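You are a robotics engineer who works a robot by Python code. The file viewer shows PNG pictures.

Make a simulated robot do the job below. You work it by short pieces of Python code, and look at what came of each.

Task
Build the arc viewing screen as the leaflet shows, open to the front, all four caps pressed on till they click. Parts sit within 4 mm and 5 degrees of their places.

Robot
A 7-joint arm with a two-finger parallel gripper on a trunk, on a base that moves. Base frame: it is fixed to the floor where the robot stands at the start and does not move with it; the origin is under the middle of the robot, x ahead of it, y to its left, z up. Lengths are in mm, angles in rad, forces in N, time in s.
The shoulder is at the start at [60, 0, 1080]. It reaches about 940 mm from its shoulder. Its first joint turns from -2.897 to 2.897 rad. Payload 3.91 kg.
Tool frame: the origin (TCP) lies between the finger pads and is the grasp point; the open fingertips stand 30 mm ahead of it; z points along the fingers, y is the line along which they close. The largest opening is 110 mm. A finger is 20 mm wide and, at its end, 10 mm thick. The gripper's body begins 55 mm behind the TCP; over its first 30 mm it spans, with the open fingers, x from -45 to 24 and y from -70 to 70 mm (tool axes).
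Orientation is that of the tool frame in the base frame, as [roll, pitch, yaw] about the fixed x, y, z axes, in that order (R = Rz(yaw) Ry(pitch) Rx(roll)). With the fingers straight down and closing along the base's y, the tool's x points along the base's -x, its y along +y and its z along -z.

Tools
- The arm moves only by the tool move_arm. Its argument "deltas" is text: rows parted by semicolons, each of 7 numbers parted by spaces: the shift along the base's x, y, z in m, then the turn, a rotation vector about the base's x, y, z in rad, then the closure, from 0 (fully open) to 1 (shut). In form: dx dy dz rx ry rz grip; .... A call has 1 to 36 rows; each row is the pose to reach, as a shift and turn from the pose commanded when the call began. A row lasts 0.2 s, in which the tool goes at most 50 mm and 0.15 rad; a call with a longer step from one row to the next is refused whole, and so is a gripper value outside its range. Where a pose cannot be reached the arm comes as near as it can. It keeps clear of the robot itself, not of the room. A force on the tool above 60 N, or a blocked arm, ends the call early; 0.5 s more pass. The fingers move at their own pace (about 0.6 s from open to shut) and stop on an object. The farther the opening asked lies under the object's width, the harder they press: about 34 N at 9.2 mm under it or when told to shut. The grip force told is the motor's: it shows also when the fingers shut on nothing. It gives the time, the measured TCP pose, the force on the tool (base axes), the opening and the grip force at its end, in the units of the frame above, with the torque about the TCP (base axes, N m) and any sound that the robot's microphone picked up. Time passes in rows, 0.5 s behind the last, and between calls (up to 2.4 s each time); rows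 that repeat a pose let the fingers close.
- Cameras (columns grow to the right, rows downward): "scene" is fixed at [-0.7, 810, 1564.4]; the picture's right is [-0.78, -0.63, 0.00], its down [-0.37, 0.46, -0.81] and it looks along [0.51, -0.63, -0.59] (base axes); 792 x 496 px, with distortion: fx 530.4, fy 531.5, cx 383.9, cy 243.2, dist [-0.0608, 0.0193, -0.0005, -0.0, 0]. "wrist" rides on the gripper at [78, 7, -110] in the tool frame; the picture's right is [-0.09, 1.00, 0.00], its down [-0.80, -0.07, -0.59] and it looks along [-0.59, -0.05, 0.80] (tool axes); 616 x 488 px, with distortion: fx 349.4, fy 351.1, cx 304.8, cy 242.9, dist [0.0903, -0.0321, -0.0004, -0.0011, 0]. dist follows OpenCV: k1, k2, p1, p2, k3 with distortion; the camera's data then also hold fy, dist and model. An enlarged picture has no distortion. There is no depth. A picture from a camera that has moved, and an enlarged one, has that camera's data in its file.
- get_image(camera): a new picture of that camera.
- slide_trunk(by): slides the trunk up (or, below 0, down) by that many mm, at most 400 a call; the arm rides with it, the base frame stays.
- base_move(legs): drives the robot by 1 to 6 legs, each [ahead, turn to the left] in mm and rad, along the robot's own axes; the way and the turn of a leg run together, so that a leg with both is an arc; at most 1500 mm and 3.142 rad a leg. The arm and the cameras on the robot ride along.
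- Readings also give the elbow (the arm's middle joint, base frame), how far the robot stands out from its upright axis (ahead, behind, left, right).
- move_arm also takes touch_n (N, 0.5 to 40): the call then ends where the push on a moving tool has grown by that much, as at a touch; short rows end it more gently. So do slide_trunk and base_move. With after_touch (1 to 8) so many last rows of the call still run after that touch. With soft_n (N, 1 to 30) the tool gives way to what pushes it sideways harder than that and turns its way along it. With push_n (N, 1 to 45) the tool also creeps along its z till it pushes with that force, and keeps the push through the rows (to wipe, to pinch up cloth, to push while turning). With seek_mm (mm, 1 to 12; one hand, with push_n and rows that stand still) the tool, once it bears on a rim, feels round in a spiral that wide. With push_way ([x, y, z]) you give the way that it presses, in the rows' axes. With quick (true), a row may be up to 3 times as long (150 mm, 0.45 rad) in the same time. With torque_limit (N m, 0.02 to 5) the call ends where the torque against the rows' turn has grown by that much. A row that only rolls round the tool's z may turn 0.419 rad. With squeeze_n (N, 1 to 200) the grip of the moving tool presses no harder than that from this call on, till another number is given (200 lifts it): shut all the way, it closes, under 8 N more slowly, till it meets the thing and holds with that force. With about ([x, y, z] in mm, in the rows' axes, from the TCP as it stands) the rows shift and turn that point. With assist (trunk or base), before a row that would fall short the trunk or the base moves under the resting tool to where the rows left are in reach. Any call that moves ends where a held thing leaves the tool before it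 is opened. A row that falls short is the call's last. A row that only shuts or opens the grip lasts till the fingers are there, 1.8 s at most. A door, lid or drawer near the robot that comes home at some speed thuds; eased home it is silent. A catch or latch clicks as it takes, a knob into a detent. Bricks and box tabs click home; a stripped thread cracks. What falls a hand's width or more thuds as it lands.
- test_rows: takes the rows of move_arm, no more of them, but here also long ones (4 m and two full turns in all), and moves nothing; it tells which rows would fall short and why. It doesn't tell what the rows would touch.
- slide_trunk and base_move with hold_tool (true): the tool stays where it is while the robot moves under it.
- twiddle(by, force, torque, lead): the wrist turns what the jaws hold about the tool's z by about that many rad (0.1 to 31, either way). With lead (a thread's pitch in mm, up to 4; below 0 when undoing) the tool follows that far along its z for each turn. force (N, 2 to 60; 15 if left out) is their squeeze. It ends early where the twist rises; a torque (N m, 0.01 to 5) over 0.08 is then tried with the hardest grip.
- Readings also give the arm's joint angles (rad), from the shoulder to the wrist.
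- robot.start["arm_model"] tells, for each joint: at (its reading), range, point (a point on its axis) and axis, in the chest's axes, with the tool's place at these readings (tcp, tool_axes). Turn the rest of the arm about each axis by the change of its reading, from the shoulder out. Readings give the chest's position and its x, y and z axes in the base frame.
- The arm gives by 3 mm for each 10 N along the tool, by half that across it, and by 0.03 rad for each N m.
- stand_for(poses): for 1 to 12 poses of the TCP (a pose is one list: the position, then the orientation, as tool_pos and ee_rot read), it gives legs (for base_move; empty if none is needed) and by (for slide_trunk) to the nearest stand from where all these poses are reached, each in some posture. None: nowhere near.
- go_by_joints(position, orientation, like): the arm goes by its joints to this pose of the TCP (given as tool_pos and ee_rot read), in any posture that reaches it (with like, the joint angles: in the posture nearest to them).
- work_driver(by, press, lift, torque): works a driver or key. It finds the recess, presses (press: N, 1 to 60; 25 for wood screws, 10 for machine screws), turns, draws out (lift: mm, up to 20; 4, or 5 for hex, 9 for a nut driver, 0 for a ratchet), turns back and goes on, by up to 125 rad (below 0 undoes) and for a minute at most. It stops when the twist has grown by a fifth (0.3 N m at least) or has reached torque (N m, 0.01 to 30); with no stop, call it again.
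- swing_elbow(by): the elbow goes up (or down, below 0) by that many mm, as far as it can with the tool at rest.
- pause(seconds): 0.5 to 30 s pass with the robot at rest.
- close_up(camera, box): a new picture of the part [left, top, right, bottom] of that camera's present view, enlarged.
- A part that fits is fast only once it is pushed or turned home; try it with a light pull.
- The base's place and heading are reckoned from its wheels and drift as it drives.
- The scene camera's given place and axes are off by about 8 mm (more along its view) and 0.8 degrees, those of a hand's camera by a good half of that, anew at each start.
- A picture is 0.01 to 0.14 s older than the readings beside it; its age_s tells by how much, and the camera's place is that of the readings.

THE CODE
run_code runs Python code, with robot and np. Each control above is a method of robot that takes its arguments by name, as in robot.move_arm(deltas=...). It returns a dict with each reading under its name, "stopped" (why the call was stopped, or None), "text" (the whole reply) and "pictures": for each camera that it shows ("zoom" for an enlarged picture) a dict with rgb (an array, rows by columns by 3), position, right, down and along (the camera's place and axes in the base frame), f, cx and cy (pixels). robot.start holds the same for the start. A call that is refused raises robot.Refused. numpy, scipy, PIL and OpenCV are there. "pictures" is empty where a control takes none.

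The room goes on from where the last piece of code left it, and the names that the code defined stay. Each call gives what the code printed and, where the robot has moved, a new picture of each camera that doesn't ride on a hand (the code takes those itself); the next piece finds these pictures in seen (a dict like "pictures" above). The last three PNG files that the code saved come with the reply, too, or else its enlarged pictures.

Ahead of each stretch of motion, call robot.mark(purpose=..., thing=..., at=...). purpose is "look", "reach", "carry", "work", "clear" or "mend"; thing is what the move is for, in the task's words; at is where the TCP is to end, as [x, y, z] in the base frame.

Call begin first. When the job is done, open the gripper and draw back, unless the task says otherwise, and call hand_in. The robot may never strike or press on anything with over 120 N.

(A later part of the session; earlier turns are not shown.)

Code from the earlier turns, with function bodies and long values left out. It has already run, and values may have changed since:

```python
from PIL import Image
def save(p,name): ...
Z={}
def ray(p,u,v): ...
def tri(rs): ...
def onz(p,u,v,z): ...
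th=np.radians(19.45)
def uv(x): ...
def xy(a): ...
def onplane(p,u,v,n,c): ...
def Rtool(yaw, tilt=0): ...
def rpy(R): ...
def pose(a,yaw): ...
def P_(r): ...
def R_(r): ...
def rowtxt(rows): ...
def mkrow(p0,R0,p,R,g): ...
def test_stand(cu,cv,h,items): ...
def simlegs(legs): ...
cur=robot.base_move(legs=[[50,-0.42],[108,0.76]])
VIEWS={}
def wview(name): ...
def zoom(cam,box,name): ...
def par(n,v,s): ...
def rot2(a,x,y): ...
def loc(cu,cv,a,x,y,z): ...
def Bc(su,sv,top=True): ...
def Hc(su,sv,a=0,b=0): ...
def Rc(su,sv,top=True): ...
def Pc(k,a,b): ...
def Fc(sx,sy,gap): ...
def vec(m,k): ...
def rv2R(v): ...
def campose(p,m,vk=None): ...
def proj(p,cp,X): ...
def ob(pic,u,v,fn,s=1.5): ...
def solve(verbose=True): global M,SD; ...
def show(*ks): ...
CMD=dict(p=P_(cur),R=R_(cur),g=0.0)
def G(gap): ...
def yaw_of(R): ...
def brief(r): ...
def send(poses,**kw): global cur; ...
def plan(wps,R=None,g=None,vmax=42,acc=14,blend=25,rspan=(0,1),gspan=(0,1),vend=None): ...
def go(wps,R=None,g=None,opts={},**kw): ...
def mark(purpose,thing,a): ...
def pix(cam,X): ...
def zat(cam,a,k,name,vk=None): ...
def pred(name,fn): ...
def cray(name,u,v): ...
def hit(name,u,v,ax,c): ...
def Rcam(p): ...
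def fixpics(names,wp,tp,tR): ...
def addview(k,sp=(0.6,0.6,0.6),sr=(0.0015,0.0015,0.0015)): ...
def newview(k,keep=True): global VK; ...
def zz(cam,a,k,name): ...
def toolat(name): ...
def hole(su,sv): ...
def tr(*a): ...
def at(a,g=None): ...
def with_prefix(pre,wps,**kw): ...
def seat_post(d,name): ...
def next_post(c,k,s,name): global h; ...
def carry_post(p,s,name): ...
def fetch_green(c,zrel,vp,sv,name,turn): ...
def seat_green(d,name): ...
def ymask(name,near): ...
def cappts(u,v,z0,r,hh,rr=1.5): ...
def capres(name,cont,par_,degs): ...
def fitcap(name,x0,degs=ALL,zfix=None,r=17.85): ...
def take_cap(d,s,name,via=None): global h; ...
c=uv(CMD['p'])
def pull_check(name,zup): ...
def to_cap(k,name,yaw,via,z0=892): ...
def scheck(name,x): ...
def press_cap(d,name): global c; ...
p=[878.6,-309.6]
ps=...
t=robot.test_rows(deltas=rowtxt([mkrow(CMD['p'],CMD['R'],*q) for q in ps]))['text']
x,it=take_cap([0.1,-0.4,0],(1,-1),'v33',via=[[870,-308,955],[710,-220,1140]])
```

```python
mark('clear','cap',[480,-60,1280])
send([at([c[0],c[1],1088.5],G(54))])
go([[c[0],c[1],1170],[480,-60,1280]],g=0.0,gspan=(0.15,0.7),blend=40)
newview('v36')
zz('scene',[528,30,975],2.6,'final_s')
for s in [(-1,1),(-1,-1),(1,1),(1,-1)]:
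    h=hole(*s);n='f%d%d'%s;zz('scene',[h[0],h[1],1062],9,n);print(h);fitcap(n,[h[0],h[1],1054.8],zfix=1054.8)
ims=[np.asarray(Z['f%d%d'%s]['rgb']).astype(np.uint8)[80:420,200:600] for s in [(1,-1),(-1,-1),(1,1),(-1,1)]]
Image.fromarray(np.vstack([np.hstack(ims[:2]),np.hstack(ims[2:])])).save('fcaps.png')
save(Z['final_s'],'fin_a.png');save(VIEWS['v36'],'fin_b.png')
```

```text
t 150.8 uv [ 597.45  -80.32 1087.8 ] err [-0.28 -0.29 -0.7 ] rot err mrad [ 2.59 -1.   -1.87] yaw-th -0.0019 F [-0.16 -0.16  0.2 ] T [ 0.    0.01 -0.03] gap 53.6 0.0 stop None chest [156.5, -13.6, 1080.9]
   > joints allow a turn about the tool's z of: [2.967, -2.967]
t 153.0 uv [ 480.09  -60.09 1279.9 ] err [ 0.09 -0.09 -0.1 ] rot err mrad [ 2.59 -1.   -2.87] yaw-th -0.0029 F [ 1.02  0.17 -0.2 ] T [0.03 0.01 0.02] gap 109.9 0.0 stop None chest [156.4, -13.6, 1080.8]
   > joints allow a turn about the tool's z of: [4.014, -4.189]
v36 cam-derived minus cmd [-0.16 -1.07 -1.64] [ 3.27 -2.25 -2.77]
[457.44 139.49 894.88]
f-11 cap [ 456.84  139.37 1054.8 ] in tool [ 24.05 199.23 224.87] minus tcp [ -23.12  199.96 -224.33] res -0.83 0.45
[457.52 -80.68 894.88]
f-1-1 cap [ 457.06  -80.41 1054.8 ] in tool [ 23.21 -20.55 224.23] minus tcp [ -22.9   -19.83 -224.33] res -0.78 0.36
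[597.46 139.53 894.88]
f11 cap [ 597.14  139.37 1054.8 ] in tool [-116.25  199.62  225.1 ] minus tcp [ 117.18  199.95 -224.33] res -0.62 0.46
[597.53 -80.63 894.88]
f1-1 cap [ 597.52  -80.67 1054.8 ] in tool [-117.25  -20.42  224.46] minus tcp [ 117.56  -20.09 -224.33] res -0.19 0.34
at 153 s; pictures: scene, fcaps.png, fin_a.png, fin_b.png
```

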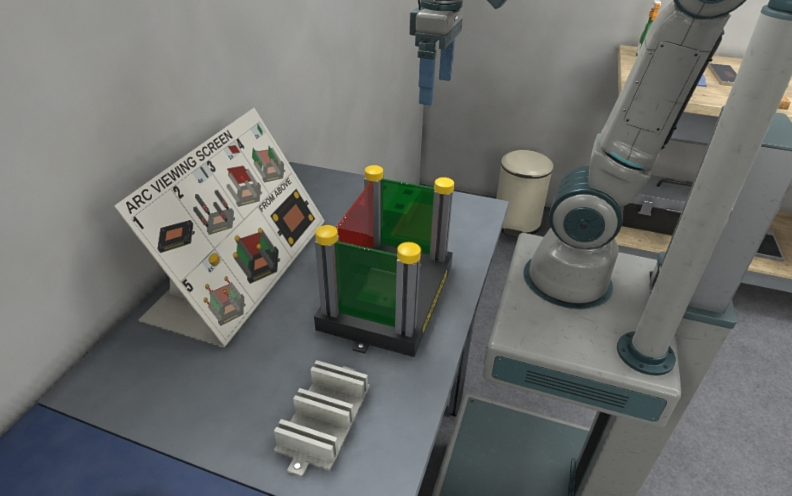

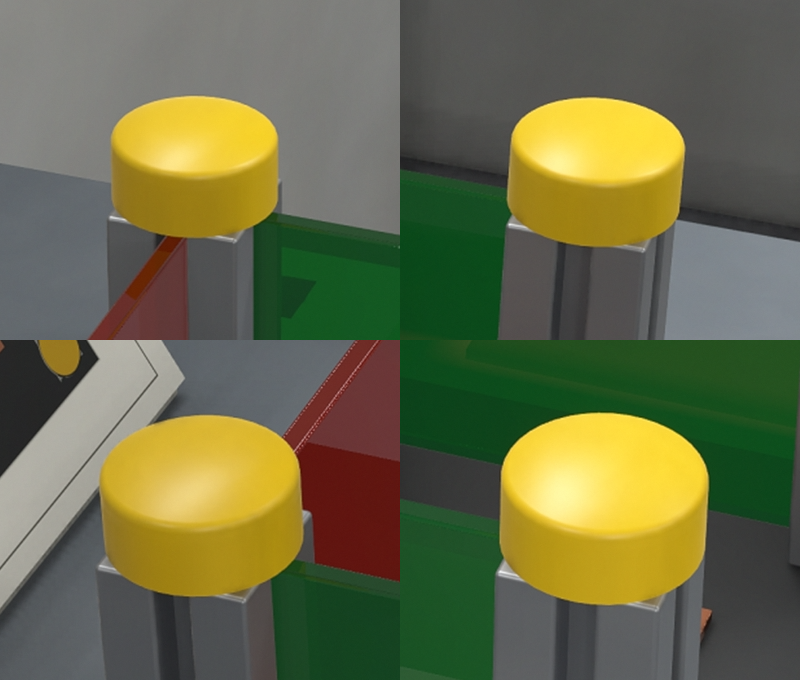

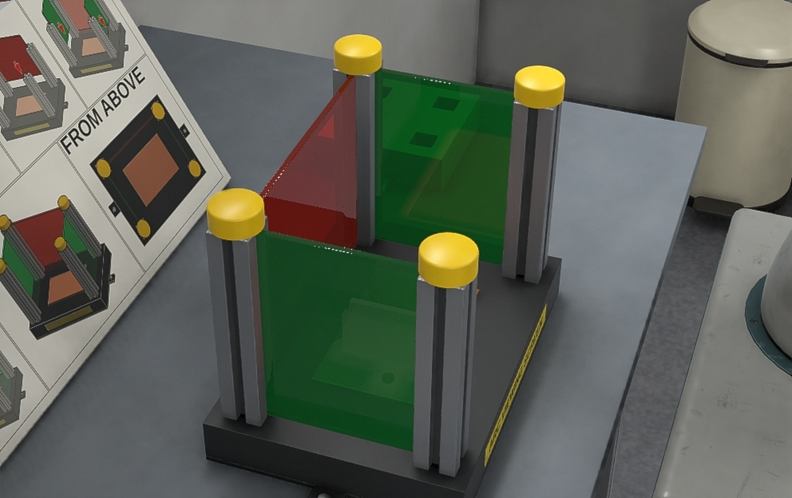

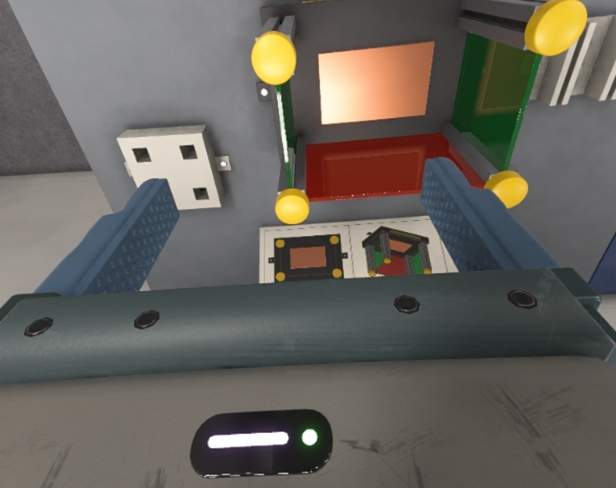

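Request:
hand_in()

```text
Handed in.
```

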